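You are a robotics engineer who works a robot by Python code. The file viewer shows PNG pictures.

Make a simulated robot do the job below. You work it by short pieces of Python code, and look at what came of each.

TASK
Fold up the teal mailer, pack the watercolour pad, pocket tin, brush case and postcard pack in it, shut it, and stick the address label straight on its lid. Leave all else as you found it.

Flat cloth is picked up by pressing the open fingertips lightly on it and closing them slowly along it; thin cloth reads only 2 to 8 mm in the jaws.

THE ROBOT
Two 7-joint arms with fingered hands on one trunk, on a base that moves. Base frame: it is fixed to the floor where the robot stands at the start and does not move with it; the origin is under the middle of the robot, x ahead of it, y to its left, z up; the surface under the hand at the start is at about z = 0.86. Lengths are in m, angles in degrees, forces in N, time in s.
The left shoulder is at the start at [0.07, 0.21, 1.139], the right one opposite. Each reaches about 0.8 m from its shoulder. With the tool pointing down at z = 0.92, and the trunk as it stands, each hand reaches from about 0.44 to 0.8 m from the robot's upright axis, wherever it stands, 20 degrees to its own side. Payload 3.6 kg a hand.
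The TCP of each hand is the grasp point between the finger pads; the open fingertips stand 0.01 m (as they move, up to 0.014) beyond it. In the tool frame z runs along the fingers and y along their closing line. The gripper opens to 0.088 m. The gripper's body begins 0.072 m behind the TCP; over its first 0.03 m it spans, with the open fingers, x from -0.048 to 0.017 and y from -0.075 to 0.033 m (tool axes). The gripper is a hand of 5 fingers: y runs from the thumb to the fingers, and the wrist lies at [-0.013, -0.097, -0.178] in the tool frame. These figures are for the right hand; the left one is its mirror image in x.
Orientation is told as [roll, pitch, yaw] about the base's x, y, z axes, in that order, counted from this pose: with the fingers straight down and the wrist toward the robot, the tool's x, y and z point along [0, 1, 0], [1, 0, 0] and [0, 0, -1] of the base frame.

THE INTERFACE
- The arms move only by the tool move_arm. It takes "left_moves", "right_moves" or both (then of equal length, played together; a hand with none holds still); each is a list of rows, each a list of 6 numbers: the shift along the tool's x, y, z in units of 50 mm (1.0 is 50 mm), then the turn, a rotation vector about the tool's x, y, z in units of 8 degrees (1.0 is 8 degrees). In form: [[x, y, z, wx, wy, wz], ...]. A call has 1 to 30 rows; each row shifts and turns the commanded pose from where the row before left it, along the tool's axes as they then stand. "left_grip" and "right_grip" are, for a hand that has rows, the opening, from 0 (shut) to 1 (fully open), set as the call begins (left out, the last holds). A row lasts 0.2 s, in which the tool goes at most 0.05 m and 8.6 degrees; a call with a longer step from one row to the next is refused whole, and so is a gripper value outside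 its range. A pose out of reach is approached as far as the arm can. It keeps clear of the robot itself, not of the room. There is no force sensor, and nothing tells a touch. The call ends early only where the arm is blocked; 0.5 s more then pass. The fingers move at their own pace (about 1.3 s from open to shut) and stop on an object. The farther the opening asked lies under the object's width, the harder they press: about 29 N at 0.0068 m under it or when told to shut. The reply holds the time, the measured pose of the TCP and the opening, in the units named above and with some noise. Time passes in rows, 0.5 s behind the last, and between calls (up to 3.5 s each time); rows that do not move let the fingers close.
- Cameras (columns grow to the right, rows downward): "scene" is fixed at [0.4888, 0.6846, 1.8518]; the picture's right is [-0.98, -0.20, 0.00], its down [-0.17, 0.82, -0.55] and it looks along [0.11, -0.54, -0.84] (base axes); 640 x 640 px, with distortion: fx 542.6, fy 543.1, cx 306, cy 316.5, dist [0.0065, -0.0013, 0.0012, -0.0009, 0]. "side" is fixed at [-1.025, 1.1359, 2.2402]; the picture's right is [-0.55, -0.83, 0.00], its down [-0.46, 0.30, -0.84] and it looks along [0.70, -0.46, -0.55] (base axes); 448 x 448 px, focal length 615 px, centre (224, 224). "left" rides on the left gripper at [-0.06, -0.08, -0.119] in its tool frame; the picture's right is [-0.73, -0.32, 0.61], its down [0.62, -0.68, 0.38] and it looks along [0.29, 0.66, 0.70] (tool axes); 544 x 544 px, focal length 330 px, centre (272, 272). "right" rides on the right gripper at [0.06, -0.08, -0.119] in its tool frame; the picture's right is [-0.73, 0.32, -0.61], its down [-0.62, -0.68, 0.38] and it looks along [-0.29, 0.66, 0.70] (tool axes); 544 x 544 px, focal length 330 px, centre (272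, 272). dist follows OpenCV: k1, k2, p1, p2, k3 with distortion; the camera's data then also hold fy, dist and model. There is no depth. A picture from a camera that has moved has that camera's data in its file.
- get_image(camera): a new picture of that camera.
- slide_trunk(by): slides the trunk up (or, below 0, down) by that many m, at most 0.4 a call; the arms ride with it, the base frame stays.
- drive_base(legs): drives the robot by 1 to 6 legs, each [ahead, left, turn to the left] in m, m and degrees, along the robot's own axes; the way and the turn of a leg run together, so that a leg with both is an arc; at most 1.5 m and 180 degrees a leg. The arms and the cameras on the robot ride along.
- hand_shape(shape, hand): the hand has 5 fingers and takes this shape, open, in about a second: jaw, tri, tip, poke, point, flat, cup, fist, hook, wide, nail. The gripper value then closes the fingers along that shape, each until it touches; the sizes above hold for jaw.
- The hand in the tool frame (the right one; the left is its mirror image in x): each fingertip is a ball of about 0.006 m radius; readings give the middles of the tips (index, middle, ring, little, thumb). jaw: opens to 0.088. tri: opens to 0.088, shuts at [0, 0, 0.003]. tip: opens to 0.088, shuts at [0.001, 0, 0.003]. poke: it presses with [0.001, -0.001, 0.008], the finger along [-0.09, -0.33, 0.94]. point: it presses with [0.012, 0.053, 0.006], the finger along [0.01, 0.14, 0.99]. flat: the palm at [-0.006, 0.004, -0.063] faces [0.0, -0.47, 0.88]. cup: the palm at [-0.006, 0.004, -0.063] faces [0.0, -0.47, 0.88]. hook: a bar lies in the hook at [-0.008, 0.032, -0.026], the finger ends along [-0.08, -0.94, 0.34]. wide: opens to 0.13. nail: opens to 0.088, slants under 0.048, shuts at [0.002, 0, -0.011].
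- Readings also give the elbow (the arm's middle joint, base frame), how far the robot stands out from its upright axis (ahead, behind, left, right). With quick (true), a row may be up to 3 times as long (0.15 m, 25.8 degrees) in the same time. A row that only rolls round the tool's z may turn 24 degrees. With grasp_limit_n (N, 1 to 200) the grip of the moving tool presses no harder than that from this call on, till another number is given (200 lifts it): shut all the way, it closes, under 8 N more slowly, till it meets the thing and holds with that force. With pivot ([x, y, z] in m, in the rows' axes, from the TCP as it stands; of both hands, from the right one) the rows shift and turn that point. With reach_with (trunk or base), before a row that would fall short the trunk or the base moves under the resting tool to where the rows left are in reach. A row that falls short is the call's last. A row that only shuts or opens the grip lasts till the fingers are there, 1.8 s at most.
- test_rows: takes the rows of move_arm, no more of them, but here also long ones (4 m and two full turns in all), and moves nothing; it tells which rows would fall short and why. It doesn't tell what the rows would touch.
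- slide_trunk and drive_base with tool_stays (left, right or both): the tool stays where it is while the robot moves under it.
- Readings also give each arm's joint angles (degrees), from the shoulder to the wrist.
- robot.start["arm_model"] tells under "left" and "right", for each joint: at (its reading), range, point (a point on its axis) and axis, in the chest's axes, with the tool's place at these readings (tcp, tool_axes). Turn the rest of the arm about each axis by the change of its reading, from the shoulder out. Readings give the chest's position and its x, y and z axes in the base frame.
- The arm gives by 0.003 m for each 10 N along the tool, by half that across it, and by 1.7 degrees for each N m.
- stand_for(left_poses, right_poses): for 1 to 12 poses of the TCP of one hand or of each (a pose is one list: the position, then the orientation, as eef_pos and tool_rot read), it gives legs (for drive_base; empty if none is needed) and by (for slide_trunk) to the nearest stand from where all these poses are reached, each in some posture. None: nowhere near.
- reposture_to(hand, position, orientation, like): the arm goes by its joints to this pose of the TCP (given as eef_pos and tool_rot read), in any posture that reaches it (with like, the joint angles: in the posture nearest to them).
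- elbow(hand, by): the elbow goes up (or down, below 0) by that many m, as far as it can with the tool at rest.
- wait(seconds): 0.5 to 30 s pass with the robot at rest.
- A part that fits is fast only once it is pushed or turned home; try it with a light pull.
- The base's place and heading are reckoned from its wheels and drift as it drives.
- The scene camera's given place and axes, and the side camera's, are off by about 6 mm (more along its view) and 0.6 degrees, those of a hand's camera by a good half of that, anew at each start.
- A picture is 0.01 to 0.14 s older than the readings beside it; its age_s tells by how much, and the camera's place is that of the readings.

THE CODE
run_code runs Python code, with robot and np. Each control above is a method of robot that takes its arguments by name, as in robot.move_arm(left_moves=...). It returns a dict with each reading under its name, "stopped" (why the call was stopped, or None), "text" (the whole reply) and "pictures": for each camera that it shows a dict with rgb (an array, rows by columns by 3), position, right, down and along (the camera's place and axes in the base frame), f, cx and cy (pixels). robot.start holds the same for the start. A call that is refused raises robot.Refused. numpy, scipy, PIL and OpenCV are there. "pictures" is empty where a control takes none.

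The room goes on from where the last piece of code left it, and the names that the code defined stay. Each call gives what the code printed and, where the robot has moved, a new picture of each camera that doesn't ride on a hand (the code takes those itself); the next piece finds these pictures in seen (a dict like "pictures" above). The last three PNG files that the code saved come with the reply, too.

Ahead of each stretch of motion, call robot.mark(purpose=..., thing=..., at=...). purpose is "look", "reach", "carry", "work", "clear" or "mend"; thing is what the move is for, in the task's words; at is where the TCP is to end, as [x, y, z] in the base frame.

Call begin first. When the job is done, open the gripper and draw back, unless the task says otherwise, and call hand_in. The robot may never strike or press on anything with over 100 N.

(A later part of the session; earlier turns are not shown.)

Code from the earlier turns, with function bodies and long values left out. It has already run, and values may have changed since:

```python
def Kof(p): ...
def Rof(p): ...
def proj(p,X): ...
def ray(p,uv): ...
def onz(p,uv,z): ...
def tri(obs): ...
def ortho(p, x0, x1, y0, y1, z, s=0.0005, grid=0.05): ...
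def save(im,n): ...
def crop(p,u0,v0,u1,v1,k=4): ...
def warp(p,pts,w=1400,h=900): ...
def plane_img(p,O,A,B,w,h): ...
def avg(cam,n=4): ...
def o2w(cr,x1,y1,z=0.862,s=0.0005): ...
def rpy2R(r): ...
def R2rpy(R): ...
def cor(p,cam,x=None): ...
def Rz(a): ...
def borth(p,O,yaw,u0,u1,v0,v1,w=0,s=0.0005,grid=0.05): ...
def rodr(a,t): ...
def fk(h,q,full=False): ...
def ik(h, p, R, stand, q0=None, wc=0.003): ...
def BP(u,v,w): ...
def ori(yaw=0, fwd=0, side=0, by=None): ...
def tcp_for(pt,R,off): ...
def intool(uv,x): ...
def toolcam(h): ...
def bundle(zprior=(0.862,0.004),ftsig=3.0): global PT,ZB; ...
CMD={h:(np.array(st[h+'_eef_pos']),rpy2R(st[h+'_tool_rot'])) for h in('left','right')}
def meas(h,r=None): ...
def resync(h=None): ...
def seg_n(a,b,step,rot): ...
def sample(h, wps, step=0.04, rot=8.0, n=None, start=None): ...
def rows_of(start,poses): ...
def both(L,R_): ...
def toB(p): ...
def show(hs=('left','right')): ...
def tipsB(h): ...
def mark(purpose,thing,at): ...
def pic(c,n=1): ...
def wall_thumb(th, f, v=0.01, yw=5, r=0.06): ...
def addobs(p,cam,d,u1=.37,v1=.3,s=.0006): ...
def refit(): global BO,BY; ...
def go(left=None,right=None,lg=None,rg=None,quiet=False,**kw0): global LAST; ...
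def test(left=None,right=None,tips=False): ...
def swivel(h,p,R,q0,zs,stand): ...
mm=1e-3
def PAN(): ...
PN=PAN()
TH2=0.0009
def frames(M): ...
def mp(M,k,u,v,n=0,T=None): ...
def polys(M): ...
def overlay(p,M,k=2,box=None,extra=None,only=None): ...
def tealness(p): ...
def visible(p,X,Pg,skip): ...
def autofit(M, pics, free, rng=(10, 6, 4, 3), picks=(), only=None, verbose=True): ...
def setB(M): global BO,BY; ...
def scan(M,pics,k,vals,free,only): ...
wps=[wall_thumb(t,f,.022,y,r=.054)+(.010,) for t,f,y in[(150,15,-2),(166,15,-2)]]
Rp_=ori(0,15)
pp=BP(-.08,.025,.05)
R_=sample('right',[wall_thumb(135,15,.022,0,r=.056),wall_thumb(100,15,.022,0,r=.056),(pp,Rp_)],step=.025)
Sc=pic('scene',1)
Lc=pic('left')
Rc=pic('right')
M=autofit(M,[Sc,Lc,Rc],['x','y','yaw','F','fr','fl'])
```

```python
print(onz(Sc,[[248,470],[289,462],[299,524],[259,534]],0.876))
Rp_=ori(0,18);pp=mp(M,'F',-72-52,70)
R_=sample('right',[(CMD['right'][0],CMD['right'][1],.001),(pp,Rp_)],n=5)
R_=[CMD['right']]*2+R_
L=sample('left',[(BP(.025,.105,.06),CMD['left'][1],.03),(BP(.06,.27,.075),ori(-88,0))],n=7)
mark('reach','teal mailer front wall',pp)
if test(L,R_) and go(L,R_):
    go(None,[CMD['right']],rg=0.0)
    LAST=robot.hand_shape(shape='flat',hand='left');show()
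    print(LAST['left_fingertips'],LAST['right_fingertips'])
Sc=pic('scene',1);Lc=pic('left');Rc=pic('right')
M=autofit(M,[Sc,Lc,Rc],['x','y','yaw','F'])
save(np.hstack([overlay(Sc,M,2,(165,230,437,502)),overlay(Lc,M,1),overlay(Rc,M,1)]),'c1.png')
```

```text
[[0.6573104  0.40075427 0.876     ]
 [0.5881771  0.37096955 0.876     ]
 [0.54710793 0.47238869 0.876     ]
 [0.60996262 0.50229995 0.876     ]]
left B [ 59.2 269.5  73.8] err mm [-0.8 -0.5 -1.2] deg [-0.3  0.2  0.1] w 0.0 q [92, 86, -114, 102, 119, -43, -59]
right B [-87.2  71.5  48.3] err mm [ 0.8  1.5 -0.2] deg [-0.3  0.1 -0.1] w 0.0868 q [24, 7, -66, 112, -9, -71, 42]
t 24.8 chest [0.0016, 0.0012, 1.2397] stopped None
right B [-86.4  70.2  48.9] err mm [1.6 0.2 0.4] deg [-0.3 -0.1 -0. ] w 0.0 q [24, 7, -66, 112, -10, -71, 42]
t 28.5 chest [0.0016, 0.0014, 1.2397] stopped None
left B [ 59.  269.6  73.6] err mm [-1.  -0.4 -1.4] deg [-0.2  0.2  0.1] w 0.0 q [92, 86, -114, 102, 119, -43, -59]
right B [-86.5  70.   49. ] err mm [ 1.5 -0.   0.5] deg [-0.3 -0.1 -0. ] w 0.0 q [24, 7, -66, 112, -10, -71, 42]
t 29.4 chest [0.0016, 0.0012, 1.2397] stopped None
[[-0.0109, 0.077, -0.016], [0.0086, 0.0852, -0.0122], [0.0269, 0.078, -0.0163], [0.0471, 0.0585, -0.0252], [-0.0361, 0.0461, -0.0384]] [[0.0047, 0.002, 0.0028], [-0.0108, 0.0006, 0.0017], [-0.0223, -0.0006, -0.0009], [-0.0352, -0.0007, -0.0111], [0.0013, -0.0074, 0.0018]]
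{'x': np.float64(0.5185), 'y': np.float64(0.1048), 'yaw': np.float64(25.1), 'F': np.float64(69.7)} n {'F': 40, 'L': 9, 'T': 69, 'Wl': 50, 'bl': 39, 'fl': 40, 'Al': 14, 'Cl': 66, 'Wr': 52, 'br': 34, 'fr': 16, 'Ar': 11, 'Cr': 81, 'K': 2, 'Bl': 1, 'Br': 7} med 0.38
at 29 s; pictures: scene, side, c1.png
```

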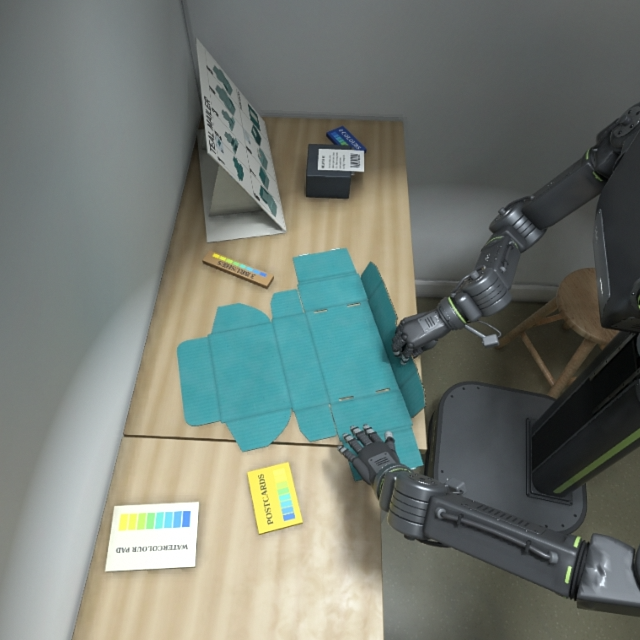

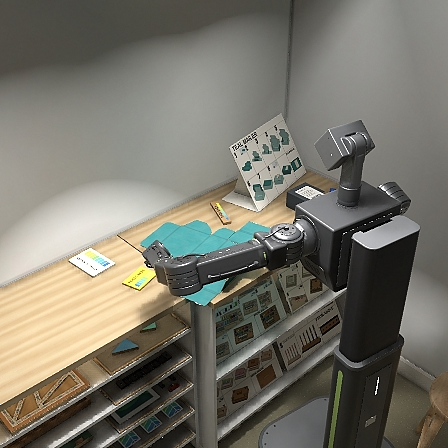

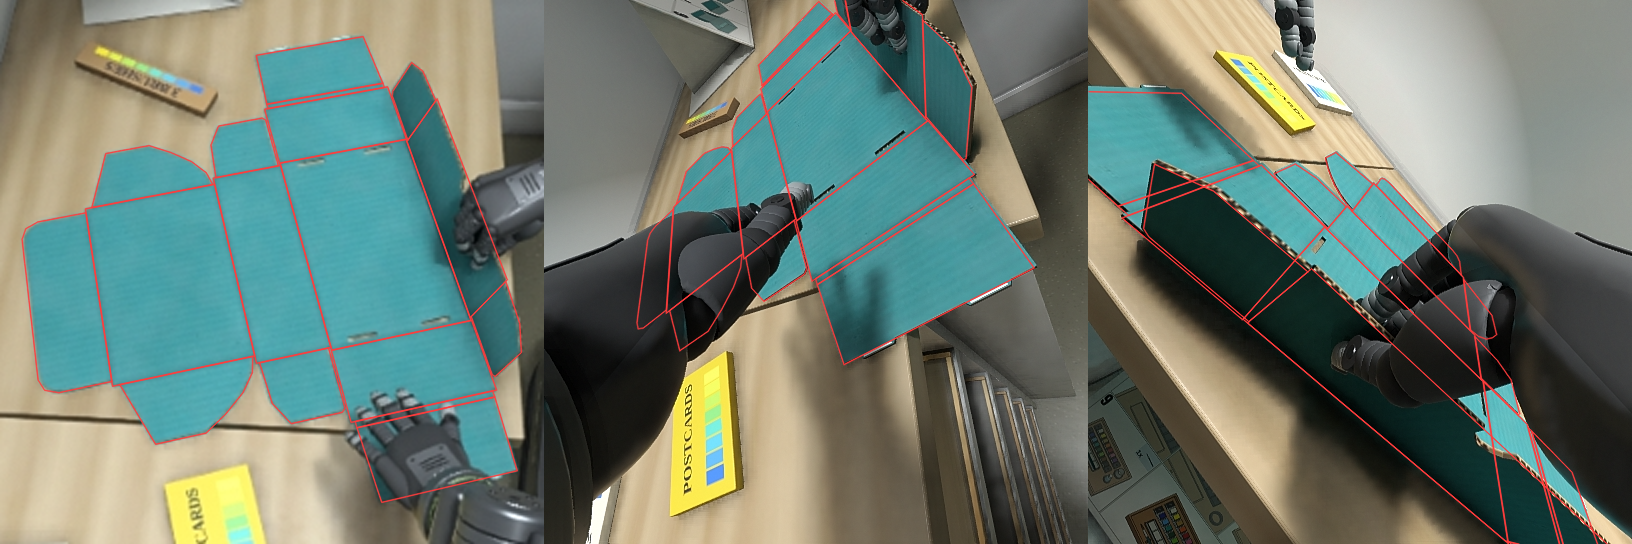

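```python
setB(M)
def carried(pose,Ma,Mb):
    Ra,ta=frames(Ma)['base'];Rb,tb=frames(Mb)['base'];Q=Rb@Ra.T
    return (Q@(pose[0]-ta)+tb,Q@pose[1])
def rolled(M,a,v=-0.1135):
    M2=dict(M);M2['roll']=a;piv=mp(M,'base',0,v*1000);d=piv-mp(M2,'base',0,v*1000)
    M2['x']+=d[0];M2['y']+=d[1];M2['z']+=d[2];return M2
Mt=dict(M);Mt.update(x=.495,y=.11,yaw=18.5)
G0=CMD['right'];Gflat=carried(G0,M,Mt)
wps=[(Gflat[0]+[0,0,.001],Gflat[1],.015)]+[carried(G0,M,rolled(Mt,a))+(.012,) for a in(8,16)]
R_=sample('right',wps,rot=3)
Mold=dict(M);setB(Mt)
FL=np.array([-.011,.077,-.016])
RLf=ori(-88,0);pre=tcp_for(BP(.115,.215,.03),RLf,FL)
L=sample('left',[(pre+[0,0,.03],RLf),(pre,RLf)],n=len(R_))
mark('work','teal mailer',R_[-1][0])
print(len(R_),np.round(toB(CMD['left'][0]+CMD['left'][1]@FL)*1000))
```

```text
8 [ 32. 199.  91.]
at 29 s; pictures: none, as the robot has not moved
```

```python
Mt=dict(M);Mt.update(x=.488,y=.095,yaw=24.5);setB(Mt)
Gflat=carried(G0,M,Mt)
RLf=ori(-86,14)
def lf(u,v,w,R=None): 
    R=RLf if R is None else R
    return (tcp_for(BP(u,v,w),R,FL),R)
L1=sample('left',[lf(.14,.2,.075),lf(.145,.205,.028)],n=7)
R1=sample('right',[(Gflat[0]+[0,0,.0005],Gflat[1])],n=5)
R1=R1+sample('right',[carried(G0,M,rolled(Mt,a)) for a in(7,14)],n=6,start=R1[-1])
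L2=sample('left',[lf(.145,.16,.012),lf(.145,.088,.0075)],step=.02,start=L1[-1])
print(test(L1+[L1[-1]]*4+L2,R1))
stand=(0.002,0.001,0,1.24)
for pz in (L1[-1],L2[-1]): q,e,mg,el=ik('left',*pz,stand,LAST['left_joint angles']);print(np.round(q),e,mg)
```

```text
True
[ 36.  58. -46.  55. 126. -65. -93.] 6.887091000956855e-05 16.331088550430152
[ 38.  46. -46.  59. 113. -56. -82.] 2.616076288445372e-05 24.58699311773119
at 29 s; pictures: scene, side
```

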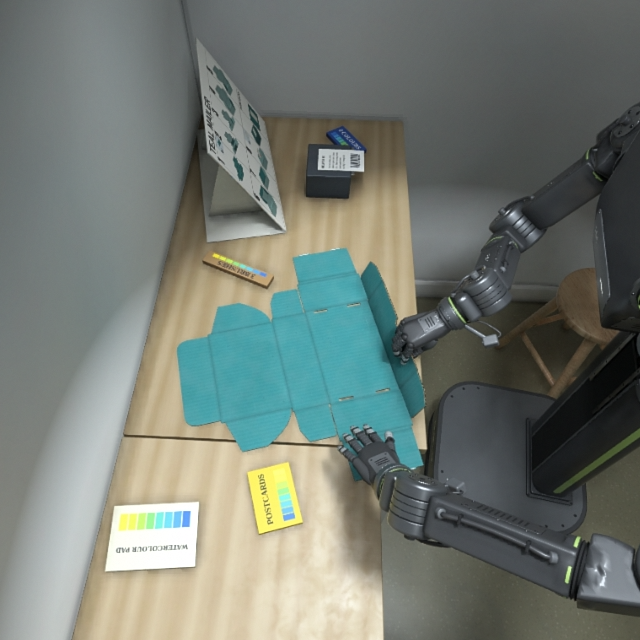

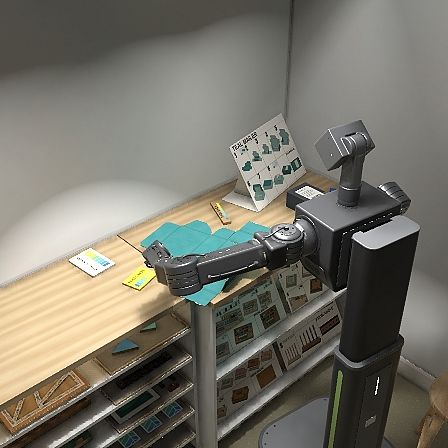

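```python
mark('work','teal mailer',R1[-1][0])
go(L1,R1)
Sc=pic('scene',1);Lc=pic('left');Rc=pic('right');Sd=pic('side')
M2=rolled(Mt,14);M2.update(Ar=10,br=10,Wr=10)
save(np.hstack([overlay(Sc,M2,2,(165,230,437,502)),overlay(Lc,M2,1),overlay(Rc,M2,1)]),'c1.png')
```

```text
left B [150.6 276.2  -7.2] err mm [-0.4 -0.2 -1. ] deg [-0.   0.1 -0.3] w 0.0805 q [62, 63, -96, 57, 159, -56, -106]
right B [-87.   53.4  89.4] err mm [ 1.1  0.8 -2. ] deg [-0.3 -0.2  0. ] w 0.0 q [20, 14, -60, 125, -1, -70, 46]
t 32.2 chest [0.0018, 0.0011, 1.2397] stopped None
at 32 s; pictures: scene, side, c1.png
```

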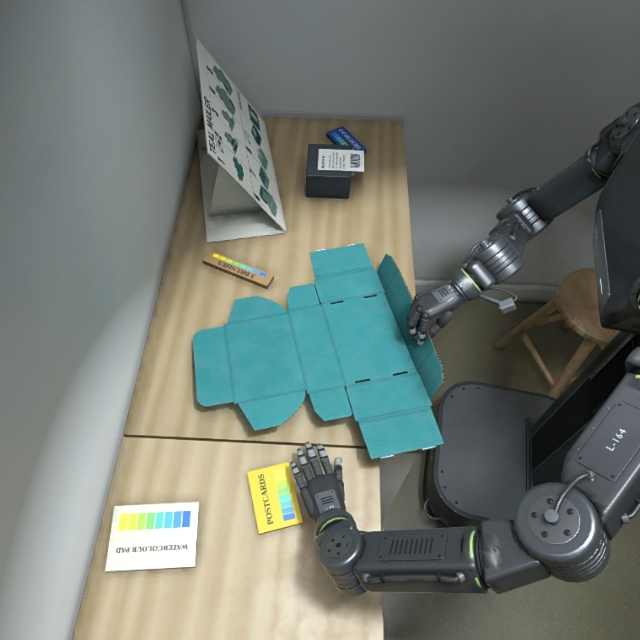

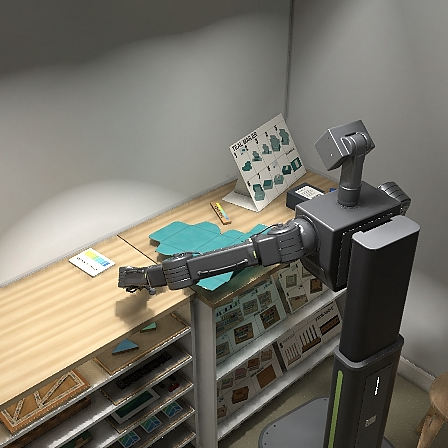

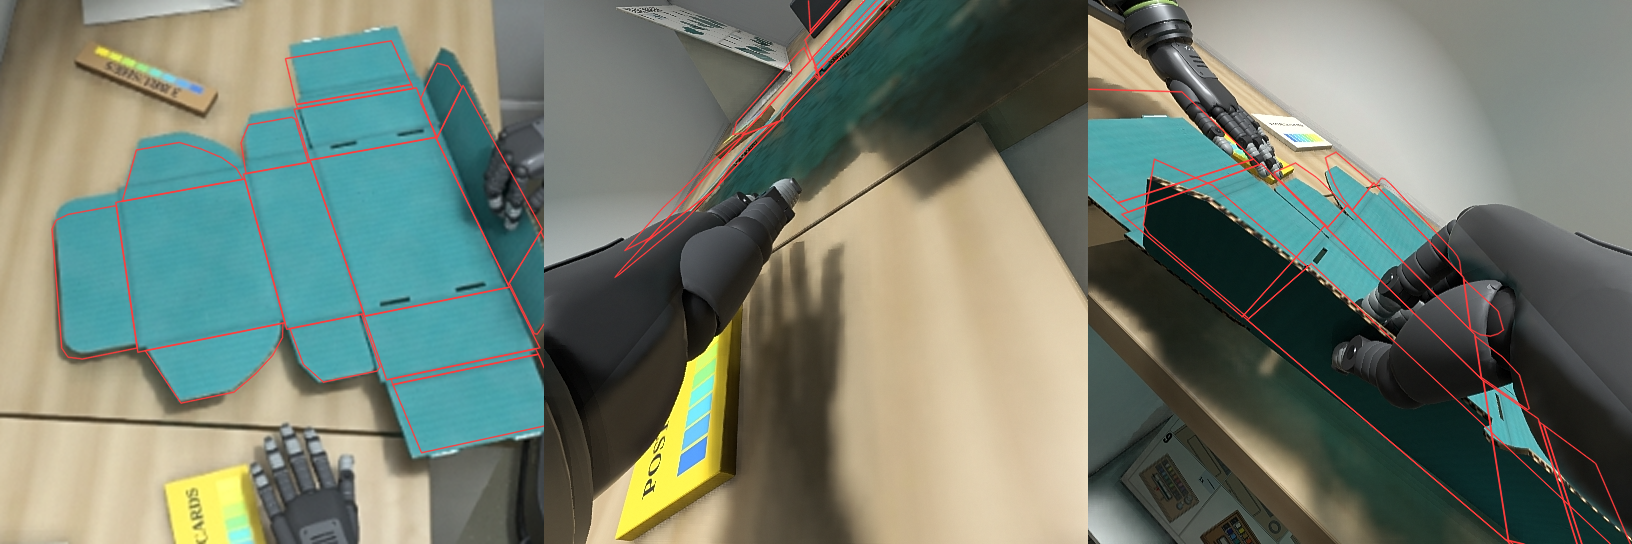

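```python
print(LAST['left_fingertips']);print(np.round(tipsB('left')*1000))
M2.update(roll=9,Ar=0,br=0,Wr=0,z=M2['z']+.008)
M2=autofit(M2,[Sc,Sd],['x','y','z','yaw','roll','pitch','F'])
M2=autofit(M2,[Sc,Sd,Rc],['x','y','z','yaw','roll','pitch','F','K','L','Ar','Al'],rng=(5,3,3))
for k,u,v in[('bl',128,177),('Wl',208,168),('K',147,110),('T',356,0),('T',340,-97),('Cr',65,-268),('Cl',65,268),('base',72,-113),('Wr',256,-168)]: print(k,np.round(toB(mp(M2,k,u,v))*1000))
save(np.hstack([overlay(Sc,M2,2,(180,230,452,502)),overlay(Lc,M2,1),overlay(Rc,M2,1)]),'c1.png')
```

```text
[[-0.0099, 0.0812, -0.0209], [0.009, 0.0892, -0.0158], [0.0271, 0.0822, -0.0203], [0.0457, 0.0629, -0.0306], [-0.0317, 0.0483, -0.0384]]
[[146. 202.  33.]
 [165. 194.  30.]
 [183. 203.  32.]
 [200. 226.  38.]
 [121. 237.  42.]]
{'x': np.float64(0.4901), 'y': np.float64(0.0869), 'z': np.float64(0.8978), 'yaw': np.float64(23.3), 'roll': np.float64(9.0), 'pitch': np.float64(1.8), 'F': np.float64(73.5)} n {'F': 17, 'L': 9, 'T': 80, 'Wl': 36, 'bl': 12, 'fl': 13, 'Al': 3, 'Cl': 19, 'Wr': 50, 'br': 30, 'fr': 15, 'Ar': 8, 'Cr': 46, 'K': 3, 'Br': 1} med 0.28
{'x': np.float64(0.4906), 'y': np.float64(0.0859), 'z': np.float64(0.8904), 'yaw': np.float64(23.3), 'roll': np.float64(9.0), 'pitch': np.float64(0.9), 'F': np.float64(70.7), 'K': np.float64(2.1), 'L': np.float64(-2.7), 'Ar': np.float64(6.2), 'Al': np.float64(1.6)} n {'F': 30, 'L': 9, 'T': 97, 'Wl': 61, 'bl': 27, 'fl': 29, 'Al': 17, 'Cl': 41, 'Wr': 50, 'br': 30, 'fr': 15, 'Ar': 7, 'Cr': 53, 'K': 2, 'Br': 3, 'base': 1, 'Bl': 1} med 0.3
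bl [131. 162.  55.]
Wl [210. 152.  52.]
K [148.  96.  44.]
T [354. -17.  22.]
T [ 336. -112.    7.]
Cr [  58. -277.    0.]
Cl [ 70. 253.  72.]
base [  68. -122.    8.]
Wr [ 251. -181.   -2.]
at 32 s; pictures: c1.png
```

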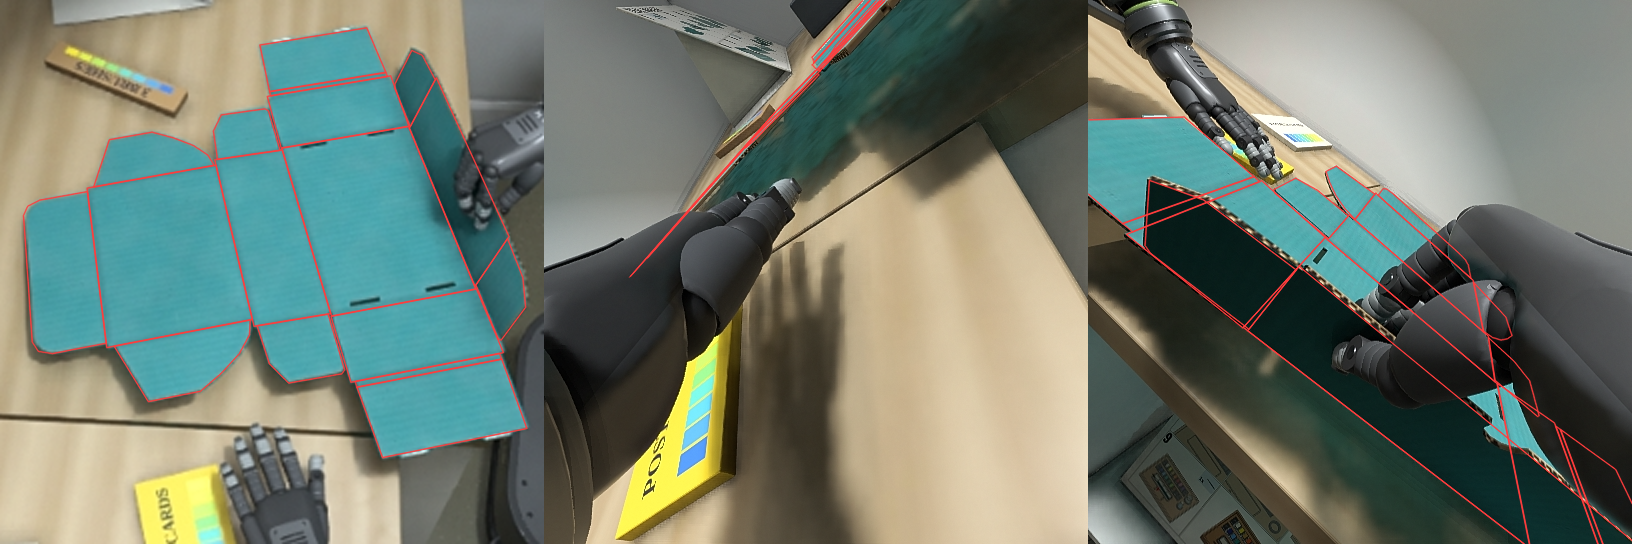

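```python
FL=np.array([-0.0099,0.0812,-0.0209]);FT_=np.array([-0.0317,0.0483,-0.0384])
Mf=dict(M2);Mf.update(roll=0,pitch=0,z=ZB-TH2,K=0,L=0,Ar=0,Al=0)
d=mp(M2,'Ar',0,-189)-mp(Mf,'Ar',0,-189);Mf['x']+=d[0];Mf['y']+=d[1]
setB(Mf);print(Mf['x'],Mf['y'],Mf['yaw'])
RLf=ori(-85,14)
L2=sample('left',[lf(.147,.16,.013),lf(.147,.075,.0095)],step=.02)
Gd=carried(CMD['right'],M2,Mf);print(np.round(toB(Gd[0])*1000))
R2=[CMD['right']]*len(L2)+sample('right',[Gd],n=5)
Rs_=ori(12,3);ps=tcp_for(BP(-.030,.066,.003),Rs_,[-.009,.05,.003])
R3=sample('right',[(ps,Rs_)],n=8,start=Gd)
print(np.round(toB(ps)*1000),test(L2,R2+R3))
```

```text
0.4896616528919609 0.08713401351132433 23.32614656875253
[-89.  69.  52.]
[-81.  64.   3.] True
at 32 s; pictures: scene, side
```

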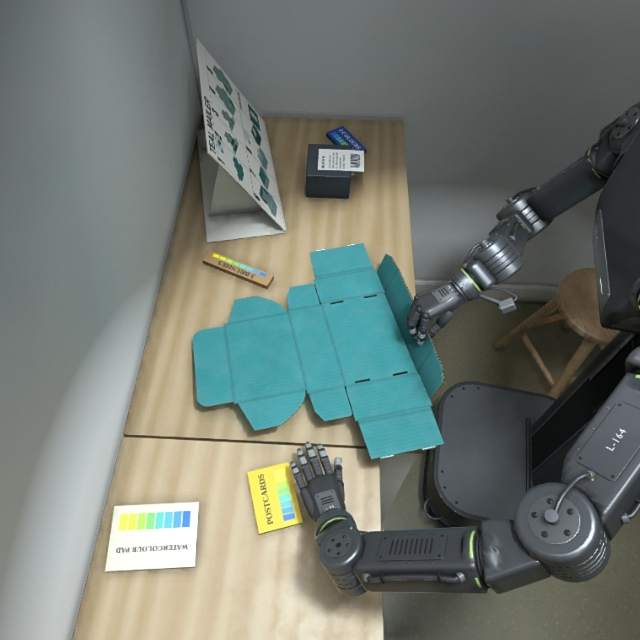

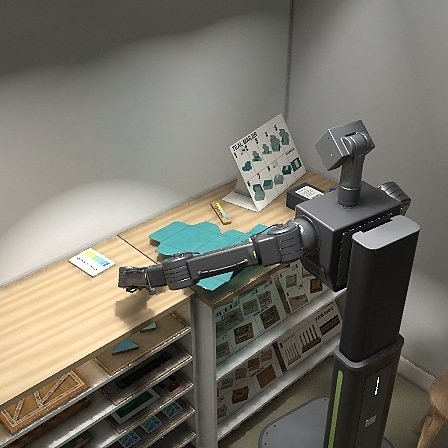

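```python
RLf=ori(-89,14)
L2=sample('left',[lf(.151,.17,.014),lf(.151,.078,.0095)],step=.02)
R2=[CMD['right']]*len(L2)+sample('right',[Gd],n=5)
mark('reach','teal mailer back wall',L2[-1][0])
if test(L2,R2): go(L2,R2)
print(np.round(tipsB('left')*1000))
Sc=pic('scene',1);Lc=pic('left');Rc=pic('right');Sd=pic('side')
M3=dict(Mf);M3.update(pitch=-6,z=M3['z']+.008,F=76,roll=2,bl=10,Wl=10)
M3=autofit(M3,[Sc,Sd],['x','y','z','yaw','roll','pitch','F','K','L','bl','Wl','Al','Ar'])
save(np.hstack([overlay(Sc,M3,2,(180,230,452,502)),overlay(Lc,M3,1),overlay(Rc,M3,1)]),'c1.png')
```

```text
left B [160.2 151.9 -31. ] err mm [ 0.5 -0.  -0.6] deg [-0.1 -0.2 -0.1] w 0.0805 q [56, 46, -80, 51, 141, -52, -95]
right B [-88.4  69.4  51.8] err mm [ 0.5  0.1 -0.4] deg [ 0.1 -0.2 -0.3] w 0.0 q [19, 12, -66, 119, -11, -69, 45]
t 35.5 chest [0.0036, 0.0018, 1.2397] stopped None
[[151.  78.   9.]
 [170.  71.   6.]
 [188.  78.   9.]
 [207.  99.  14.]
 [126. 116.  18.]]
{'x': np.float64(0.4907), 'y': np.float64(0.0846), 'z': np.float64(0.8753), 'yaw': np.float64(21.3), 'roll': np.float64(1.1), 'pitch': np.float64(-8.1), 'F': np.float64(76.6), 'K': np.float64(4.5), 'L': np.float64(-3.6), 'bl': np.float64(2.6), 'Wl': np.float64(4.5), 'Al': np.float64(0.5), 'Ar': np.float64(3.1)} n {'F': 18, 'L': 6, 'T': 84, 'Wl': 31, 'bl': 4, 'fl': 9, 'Al': 3, 'Cl': 22, 'Wr': 50, 'br': 30, 'fr': 15, 'Ar': 5, 'Cr': 56, 'K': 1} med 0.26
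at 36 s; pictures: scene, side, c1.png
```

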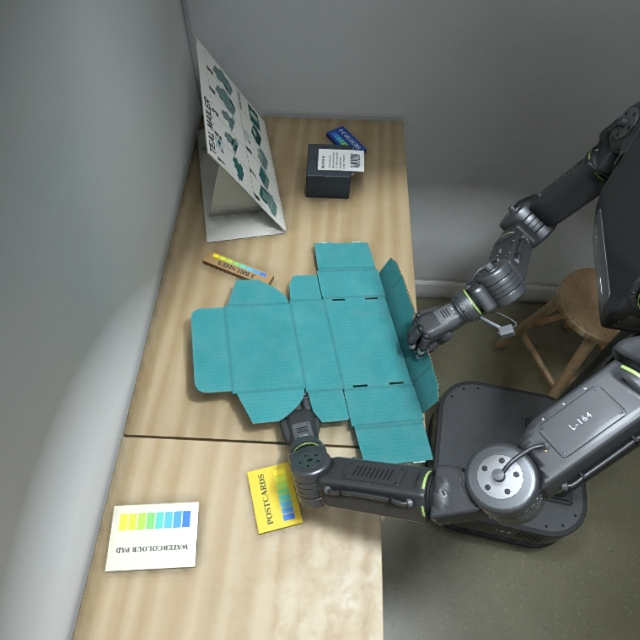

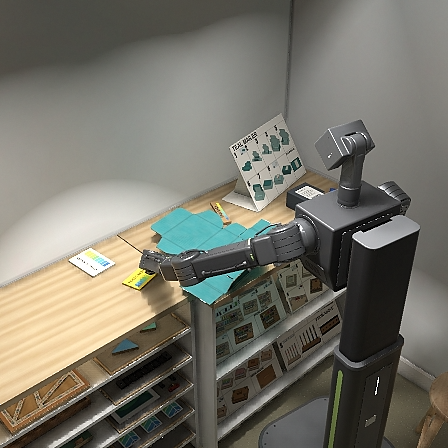

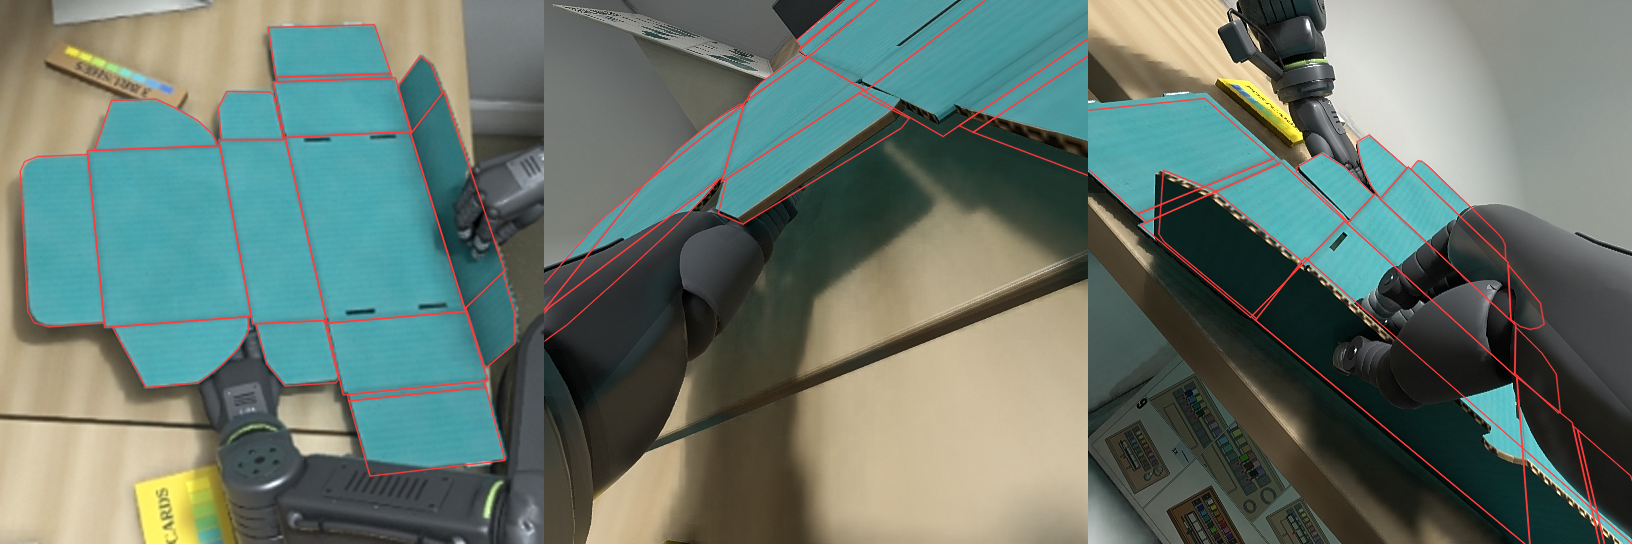

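```python
Mf=dict(M3);Mf.update(roll=0,pitch=0,z=ZB-TH2,K=0,L=0,Ar=0,Al=0,bl=0,Wl=0,F=70)
d=mp(M3,'base',-72,70)-mp(Mf,'base',-72,70);Mf['x']+=d[0];Mf['y']+=d[1];setB(Mf)
Rs_=ori(12,3);MID=np.array([-.009,.05,.003]);ps=tcp_for(BP(-.029,.066,.001),Rs_,MID)
R3=sample('right',[(ps+[0,0,.035],Rs_)],n=3);R3+=sample('right',[(ps+[0,0,.012],Rs_)],n=3,start=R3[-1]);R3+=sample('right',[(ps,Rs_)],n=3,start=R3[-1])
mark('work','teal mailer base',ps)
if test(None,R3): go(None,R3,rg=1.0)
print(np.round(tipsB('right')*1000,1));show(['left'])
Sc=pic('scene',1);Lc=pic('left');Rc=pic('right');Sd=pic('side')
M3=dict(Mf);M3.update(K=18,bl=10,Wl=10)
M3=autofit(M3,[Sc,Sd],['x','y','z','yaw','roll','pitch','F','K','L','bl','Wl'])
save(np.hstack([overlay(Sc,M3,2,(180,230,452,502)),overlay(Lc,M3,1),overlay(Rc,M3,1)]),'c1.png')
```

```text
right B [-79.3  65.8   8. ] err mm [0.6 1.5 6.6] deg [ 0.9 -1.6 -0.2] w 0.0803 q [45, 12, -85, 108, 11, -75, 60]
t 38.1 chest [0.0002, 0.001, 1.239] stopped None
[[ -34.3   80.7    8.6]
 [ -30.7   67.4    9.4]
 [ -24.4   53.7   12.8]
 [ -26.3   40.3   28. ]
 [-127.8   55.8    2.4]]
left B [152.3 159.1 -31.9] err mm [-1.2 -1.  -1.5] deg [-0.2  0.1 -0.1] w 0.0001 q [56, 46, -80, 50, 141, -53, -95]
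t 38.1 chest [0.0002, 0.001, 1.239] stopped None
{'x': np.float64(0.4971), 'y': np.float64(0.0852), 'z': np.float64(0.871), 'yaw': np.float64(22.0), 'roll': np.float64(-0.5), 'pitch': np.float64(-4.1), 'F': np.float64(75.9), 'K': np.float64(13.7), 'L': np.float64(0.6), 'bl': np.float64(12.4), 'Wl': np.float64(10.0)} n {'F': 24, 'L': 5, 'T': 59, 'Wl': 33, 'bl': 2, 'fl': 22, 'Al': 10, 'Cl': 39, 'Wr': 50, 'br': 29, 'fr': 14, 'Ar': 5, 'Cr': 56, 'base': 6, 'K': 1} med 0.28
at 38 s; pictures: scene, side, c1.png
```

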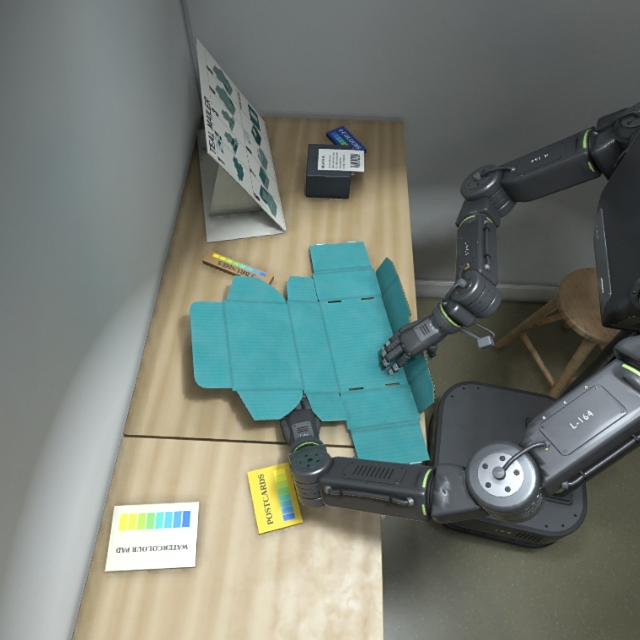

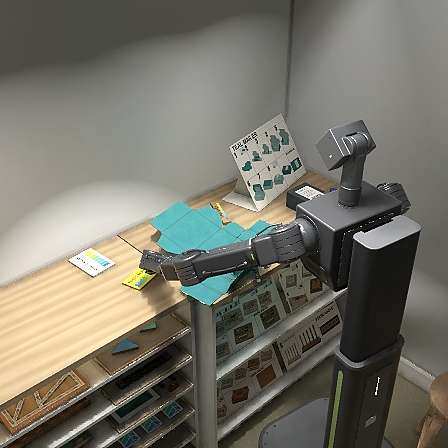

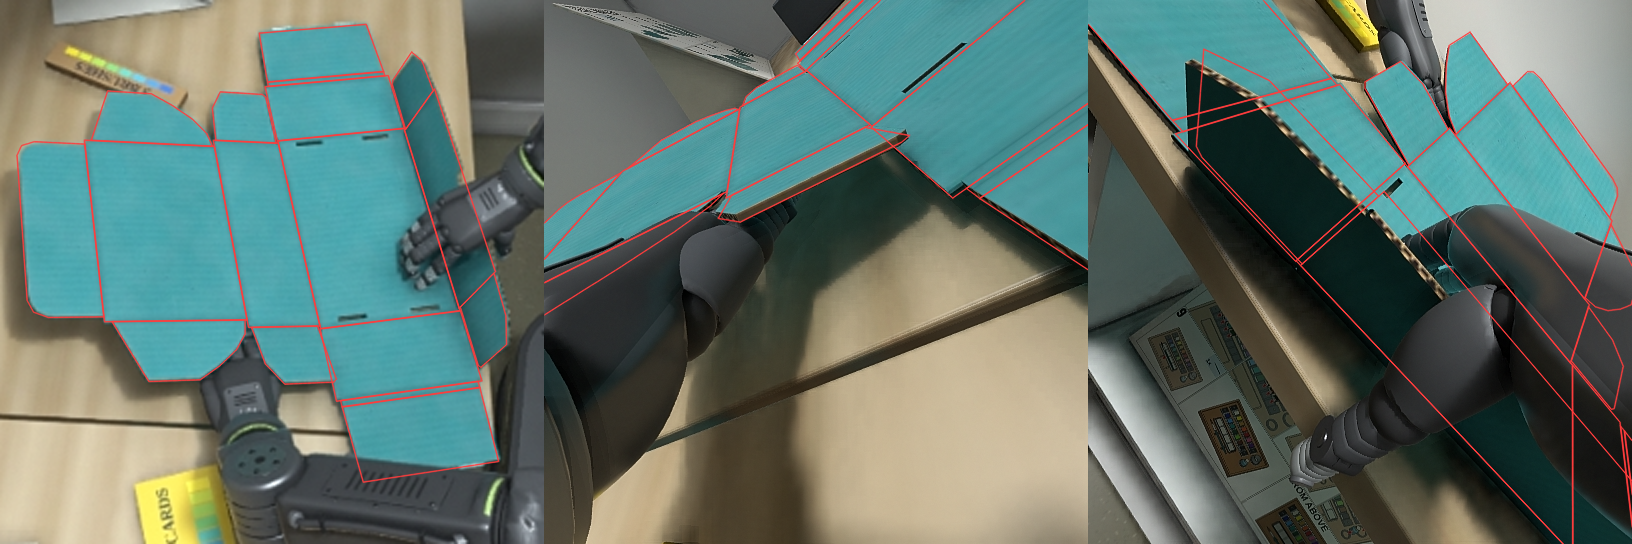

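```python
Mf.update(x=M3['x'],y=M3['y'],yaw=M3['yaw']);setB(Mf)
t0=toB(CMD['left'][0]+CMD['left'][1]@FT_);print(np.round(t0*1000))
RL0=CMD['left'][1]
def thumb_at(a,r,v,R=None):
    R=RL0 if R is None else R
    return (tcp_for(BP(.072+r*np.cos(np.radians(a)),v,r*np.sin(np.radians(a))),R,FT_),R)
L=sample('left',[thumb_at(a,r,v) for a,r,v in[(33,.054,t0[1]-.003),(46,.057,t0[1]-.010),(59,.059,t0[1]-.018),(72,.060,t0[1]-.026)]],step=.008)
mark('work','teal mailer back wall',L[-1][0])
if test(L): go(L);show(['right'])
print(np.round(tipsB('left')*1000))
Sc=pic('scene',1);Lc=pic('left');Rc=pic('right');Sd=pic('side')
M3.update(K=70,bl=20,Wl=5)
M3=autofit(M3,[Sc,Sd],['x','y','z','yaw','pitch','F','K','L'])
save(np.hstack([overlay(Sc,M3,2,(200,230,472,502)),overlay(Lc,M3,1),overlay(Rc,M3,1)]),'c1.png')
```

```text
[120. 121.  19.]
left B [120.8 134.    5.5] err mm [ 0.1 -0.  -2.6] deg [-0.3  0.2  0.4] w 0.0806 q [59, 53, -83, 70, 135, -44, -82]
t 40.7 chest [0.0023, 0.0009, 1.2389] stopped None
right B [-81.9  67.7  12.8] err mm [ 2.8  0.5 11.4] deg [ 1.3 -3.  -0.4] w 0.0819 q [45, 12, -85, 108, 9, -75, 60]
t 40.7 chest [0.0023, 0.0009, 1.2389] stopped None
[[115.  60.  47.]
 [133.  53.  44.]
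 [152.  61.  45.]
 [169.  83.  50.]
 [ 95.  95.  56.]]
{'x': np.float64(0.4949), 'y': np.float64(0.073), 'z': np.float64(0.8776), 'yaw': np.float64(18.4), 'pitch': np.float64(-10.3), 'F': np.float64(75.4), 'K': np.float64(54.1), 'L': np.float64(10.6)} n {'F': 18, 'L': 18, 'T': 18, 'fl': 10, 'Al': 5, 'Cl': 27, 'Wr': 25, 'br': 19, 'fr': 14, 'Ar': 2, 'Cr': 56, 'Wl': 24, 'bl': 1} med 0.45
at 42 s; pictures: scene, side, c1.png
```

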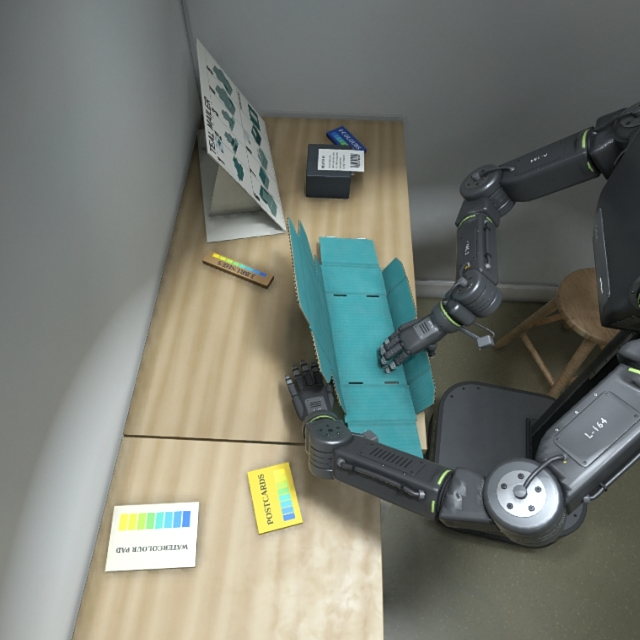

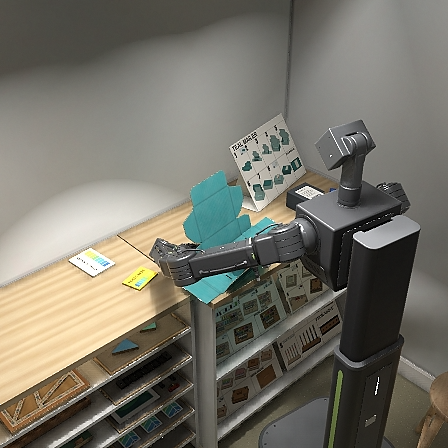

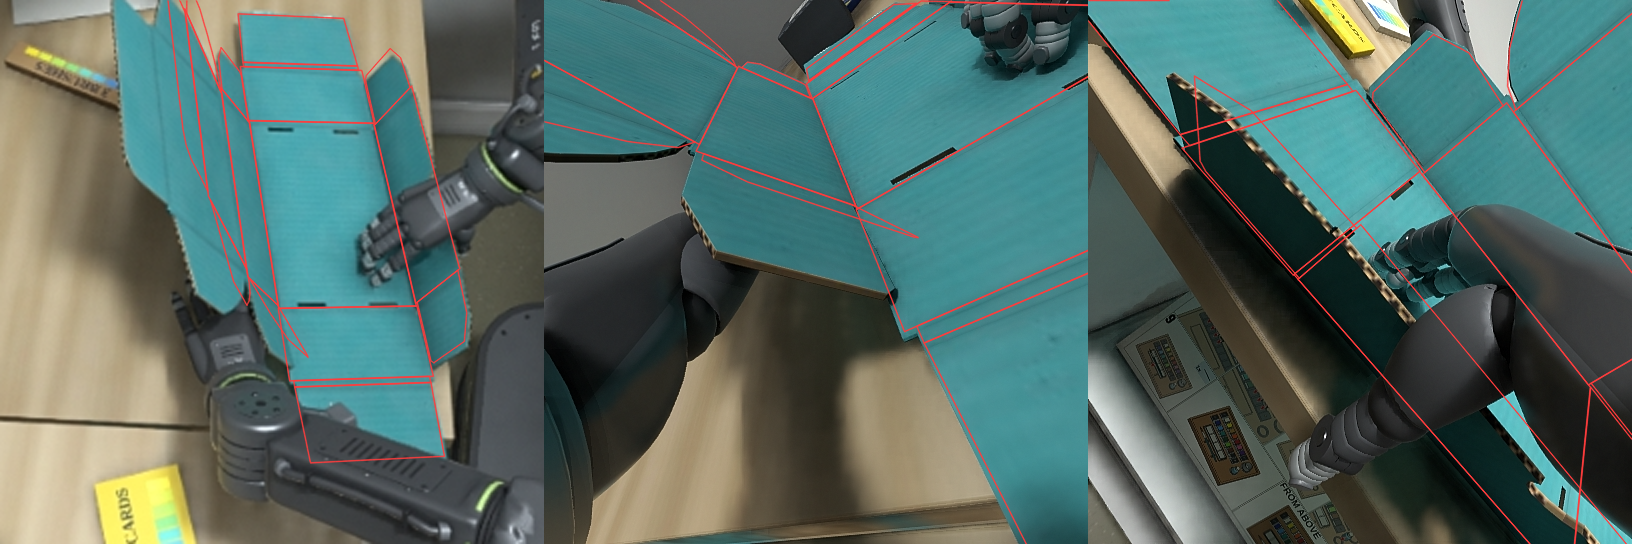

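```python
M3.update(K=56,L=0,bl=3,Wl=0)
M3=autofit(M3,[Sc,Sd,Lc],['x','y','z','yaw','roll','pitch','F','K','L','bl','Wl'])
M3=autofit(M3,[Sc,Sd,Lc,Rc],['x','y','z','yaw','roll','pitch','F','K','L','bl','Wl'],rng=(4,3))
def inpanel(M,k,X):
    R,t=frames(M)[k];return np.round((np.array(X)-t)@R*1000,1)
def tipsW(h):
    p,R=meas(h);return np.array([p+R@np.array(t) for t in LAST[h+'_fingertips']])
print(inpanel(M3,'K',tipsW('left')));print(inpanel(M3,'base',tipsW('right')))
save(np.hstack([overlay(Sc,M3,2,(220,210,492,482)),overlay(Lc,M3,1),overlay(Rc,M3,1)]),'c1.png')
```

```text
{'x': np.float64(0.4931), 'y': np.float64(0.0784), 'z': np.float64(0.8818), 'yaw': np.float64(18.5), 'roll': np.float64(-0.6), 'pitch': np.float64(-11.6), 'F': np.float64(76.9), 'K': np.float64(50.9), 'L': np.float64(-0.8), 'bl': np.float64(5.0), 'Wl': np.float64(3.5)} n {'F': 19, 'L': 5, 'T': 31, 'Wl': 19, 'fl': 18, 'Al': 10, 'Cl': 31, 'Wr': 22, 'br': 20, 'fr': 14, 'Ar': 5, 'Cr': 73, 'bl': 10, 'base': 5} med 0.45
{'x': np.float64(0.4933), 'y': np.float64(0.0778), 'z': np.float64(0.8816), 'yaw': np.float64(18.5), 'roll': np.float64(-0.6), 'pitch': np.float64(-12.3), 'F': np.float64(77.2), 'K': np.float64(49.3), 'L': np.float64(0.3), 'bl': np.float64(4.6), 'Wl': np.float64(4.0)} n {'F': 19, 'L': 5, 'T': 31, 'Wl': 19, 'fl': 20, 'Al': 14, 'Cl': 46, 'Wr': 21, 'br': 21, 'fr': 14, 'Ar': 6, 'Cr': 73, 'K': 1, 'bl': 13, 'base': 5, 'Br': 1} med 0.47
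[[106.5  72.9 -33.9]
 [113.1  66.6 -52.2]
 [122.9  75.8 -67. ]
 [135.3  98.9 -78.6]
 [104.1 106.   -9.9]]
[[ -33.4   85.4    6.3]
 [ -26.    71.1    4.8]
 [ -23.9   58.7    7. ]
 [ -22.3   45.    22.1]
 [-127.4   56.    16.2]]
at 42 s; pictures: c1.png
```

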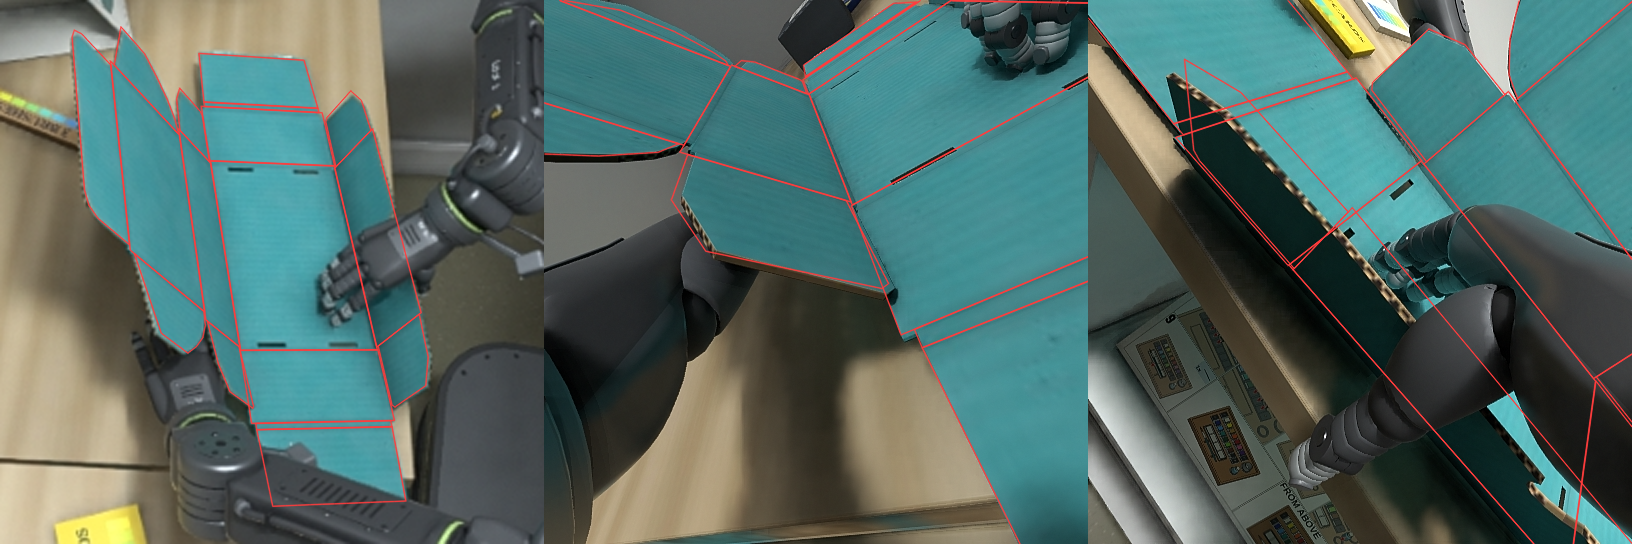

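```python
def caps(h,shape='jaw',g=1.0,tips=None):
    # capsules of the right hand in the tool frame: (name,a,b,ra,rb)
    C=[];mcp=np.array([[.006,.012,-.068],[-.011,.014,-.069],[-.026,.012,-.069],[-.039,.008,-.069]]);tb=np.array([.008,-.03,-.088])
    if shape=='flat': T=np.array([[.0099,.0812,-.0209],[-.009,.0892,-.0158],[-.0271,.0822,-.0203],[-.0457,.0629,-.0306],[.0317,.0483,-.0384]])
    else:
        o=np.array([[.005,.049,.002],[-.009,.05,.003],[-.023,.05,0],[-.036,.048,-.016],[0,-.05,.001]]);s=np.array([[.005,.006,.003],[-.009,.006,.003],[-.023,.006,0],[-.036,.008,-.01],[0,-.007,.003]]);T=s+(o-s)*g
    for i,n in enumerate(['index','middle','ring','little']):
        d=T[i]-mcp[i];nb=np.array([0,d[2],-d[1]]);nb/=np.linalg.norm(nb);bend=0 if shape=='flat' else .006+.009*(1-g)
        pip=mcp[i]+d*.52+nb*bend;C+=[(n+'P',mcp[i],pip,.009,.008),(n,pip,T[i],.0075,.006)]
    tm=tb+(T[4]-tb)*.42+(np.array([0,-.006-.006*(1-g),0]) if shape!='flat' else 0)
    C+=[('thenar',tb,tm,.015,.011),('thumb',tm,T[4],.0095,.0062)]
    for x in(.003,-.015,-.032): C.append(('palm',np.array([x,-.04,-.112]),np.array([x,.012,-.076]),.017,.014))
    C+=[('wrist',np.array([-.013,-.062,-.133]),np.array([-.013,-.097,-.178]),.036,.04),('cam',np.array([.062,-.086,-.126]),np.array([.07,-.1,-.142]),.018,.018),('brk',np.array([.02,-.07,-.135]),np.array([.06,-.09,-.135]),.008,.008)]
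    m=np.array([-1,1,1]) if h=='left' else np.ones(3)
    N=[];X=[];r=[]
    for n,a,b,ra,rb in C:
        k=max(3,int(np.linalg.norm(b-a)/.005)+1)
        for t in np.linspace(0,1,k): N.append(n);X.append((a+(b-a)*t)*m);r.append(ra+(rb-ra)*t)
    return np.array(N),np.array(X),np.array(r)
def pdist(M,X,T=None):
    T=T or frames(M);out={}
    for k in PN:
        R,t=T[k];Y=(X-t)@R;G=np.array(PN[k][3])*mm;A=G;Bv=np.roll(G,-1,0)-G
        dd=Y[:,None,:2]-A[None];tt=np.clip((dd*Bv).sum(2)/(Bv**2).sum(1),0,1);de=np.linalg.norm(dd-tt[...,None]*Bv,axis=2).min(1)
        cr=Bv[None,:,0]*dd[...,1]-Bv[None,:,1]*dd[...,0];ins=np.all(cr>=0,1)|np.all(cr<=0,1)
        out[k]=np.sqrt(np.where(ins,0,de)**2+Y[:,2]**2)-TH2
    return out
def clear(h,pose,M,shape='jaw',g=1.0,lim=0.012,table=True):
    N,X,r=caps(h,shape,g);W=X@pose[1].T+pose[0];o=[]
    for k,d in pdist(M,W).items():
        d=d-r
        if d.min()<lim: o.append('%s:%s %.0f'%(k,N[d.argmin()],d.min()*1000))
    d=W[:,2]-r-(ZB-2*TH2)
    if table and d.min()<lim: o.append('table:%s %.0f'%(N[d.argmin()],d.min()*1000))
    return ', '.join(o)
Mf=dict(M3);Mf.update(roll=0,pitch=0,z=ZB-TH2,L=0,bl=0,Wl=0,F=70)
d=mp(M3,'base',-72,70)-mp(Mf,'base',-72,70);Mf['x']+=d[0];Mf['y']+=d[1];setB(Mf)
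print(np.round(toB(tipsW('left')[4])*1000),np.round(toB(tipsW('right')[1])*1000))
def Kpose(K,h=35,v=105):
    m=dict(Mf);m['K']=K;return (tcp_for(mp(m,'K',72+h,v,-8.5),RL0,FT_),RL0),m
for K in(80,100,120,130,140):
    pz,m=Kpose(K);print(K,np.round(toB(pz[0]+RL0@FT_)*1000),'L',clear('left',pz,m,'flat'),'| R',clear('right',(CMD['right'][0]+[0,0,.005],CMD['right'][1]),m))
```

```text
[ 93. 106.  56.] [-28.  71.  16.]
80 [ 86. 105.  32.] L K:thumb 1, bl:thumb 2 | R base:middle 0, F:palm 7, table:thumb -2
100 [ 74. 105.  35.] L K:thumb 1, bl:thumb 2 | R base:middle 0, F:palm 7, table:thumb -2
120 [ 62. 105.  34.] L K:thumb 1, bl:thumb 3 | R base:middle 0, F:palm 7, table:thumb -2
130 [ 56. 105.  31.] L K:thumb 1, bl:thumb 3 | R base:middle 0, F:palm 7, table:thumb -2
140 [ 51. 105.  28.] L K:thumb 1, bl:thumb 3, table:middle 12 | R base:middle 0, F:palm 7, L:palm 11, T:wrist -8, table:thumb -2
at 42 s; pictures: none, as the robot has not moved
```

```python
L=sample('left',[Kpose(K,h)[0] for K,h in[(85,37),(100,36),(115,36),(132,36)]],step=.007)
mark('work','teal mailer back wall',L[-1][0])
if test(L): go(L);show(['right'])
Sc=pic('scene',1);Lc=pic('left');Rc=pic('right');Sd=pic('side')
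M3=dict(Mf);M3.update(K=128)
M3=autofit(M3,[Sc,Sd],['x','y','z','yaw','pitch','F','K','L'])
print(inpanel(M3,'K',tipsW('left')[4]))
save(np.hstack([overlay(Sc,M3,2,(240,190,512,462)),overlay(Lc,M3,1),overlay(Rc,M3,1)]),'c1.png')
```

```text
left B [ 82.4 144.6 -15.8] err mm [ 0.4 -1.   1.6] deg [-0.7  0.2  0.4] w 0.0806 q [54, 56, -82, 77, 134, -38, -82]
t 44.3 chest [0.0025, 0.0019, 1.2393] stopped None
right B [-83.9  69.6   3.9] err mm [0.5 1.8 2.5] deg [ 0.6 -0.9  0.2] w 0.0808 q [45, 12, -85, 107, 11, -75, 59]
t 44.3 chest [0.0025, 0.0019, 1.2393] stopped None
{'x': np.float64(0.4877), 'y': np.float64(0.0809), 'z': np.float64(0.8657), 'yaw': np.float64(22.1), 'pitch': np.float64(-1.4), 'F': np.float64(77.9), 'K': np.float64(136.9), 'L': np.float64(-19.3)} n {'base': 33, 'K': 25, 'L': 30, 'fl': 23, 'Al': 10, 'br': 9, 'Ar': 10, 'Cr': 24, 'F': 7, 'T': 3, 'Bl': 1, 'Cl': 19, 'Wr': 10} med 0.26
[ 92.8  95.4 -22.7]
at 45 s; pictures: scene, side, c1.png
```

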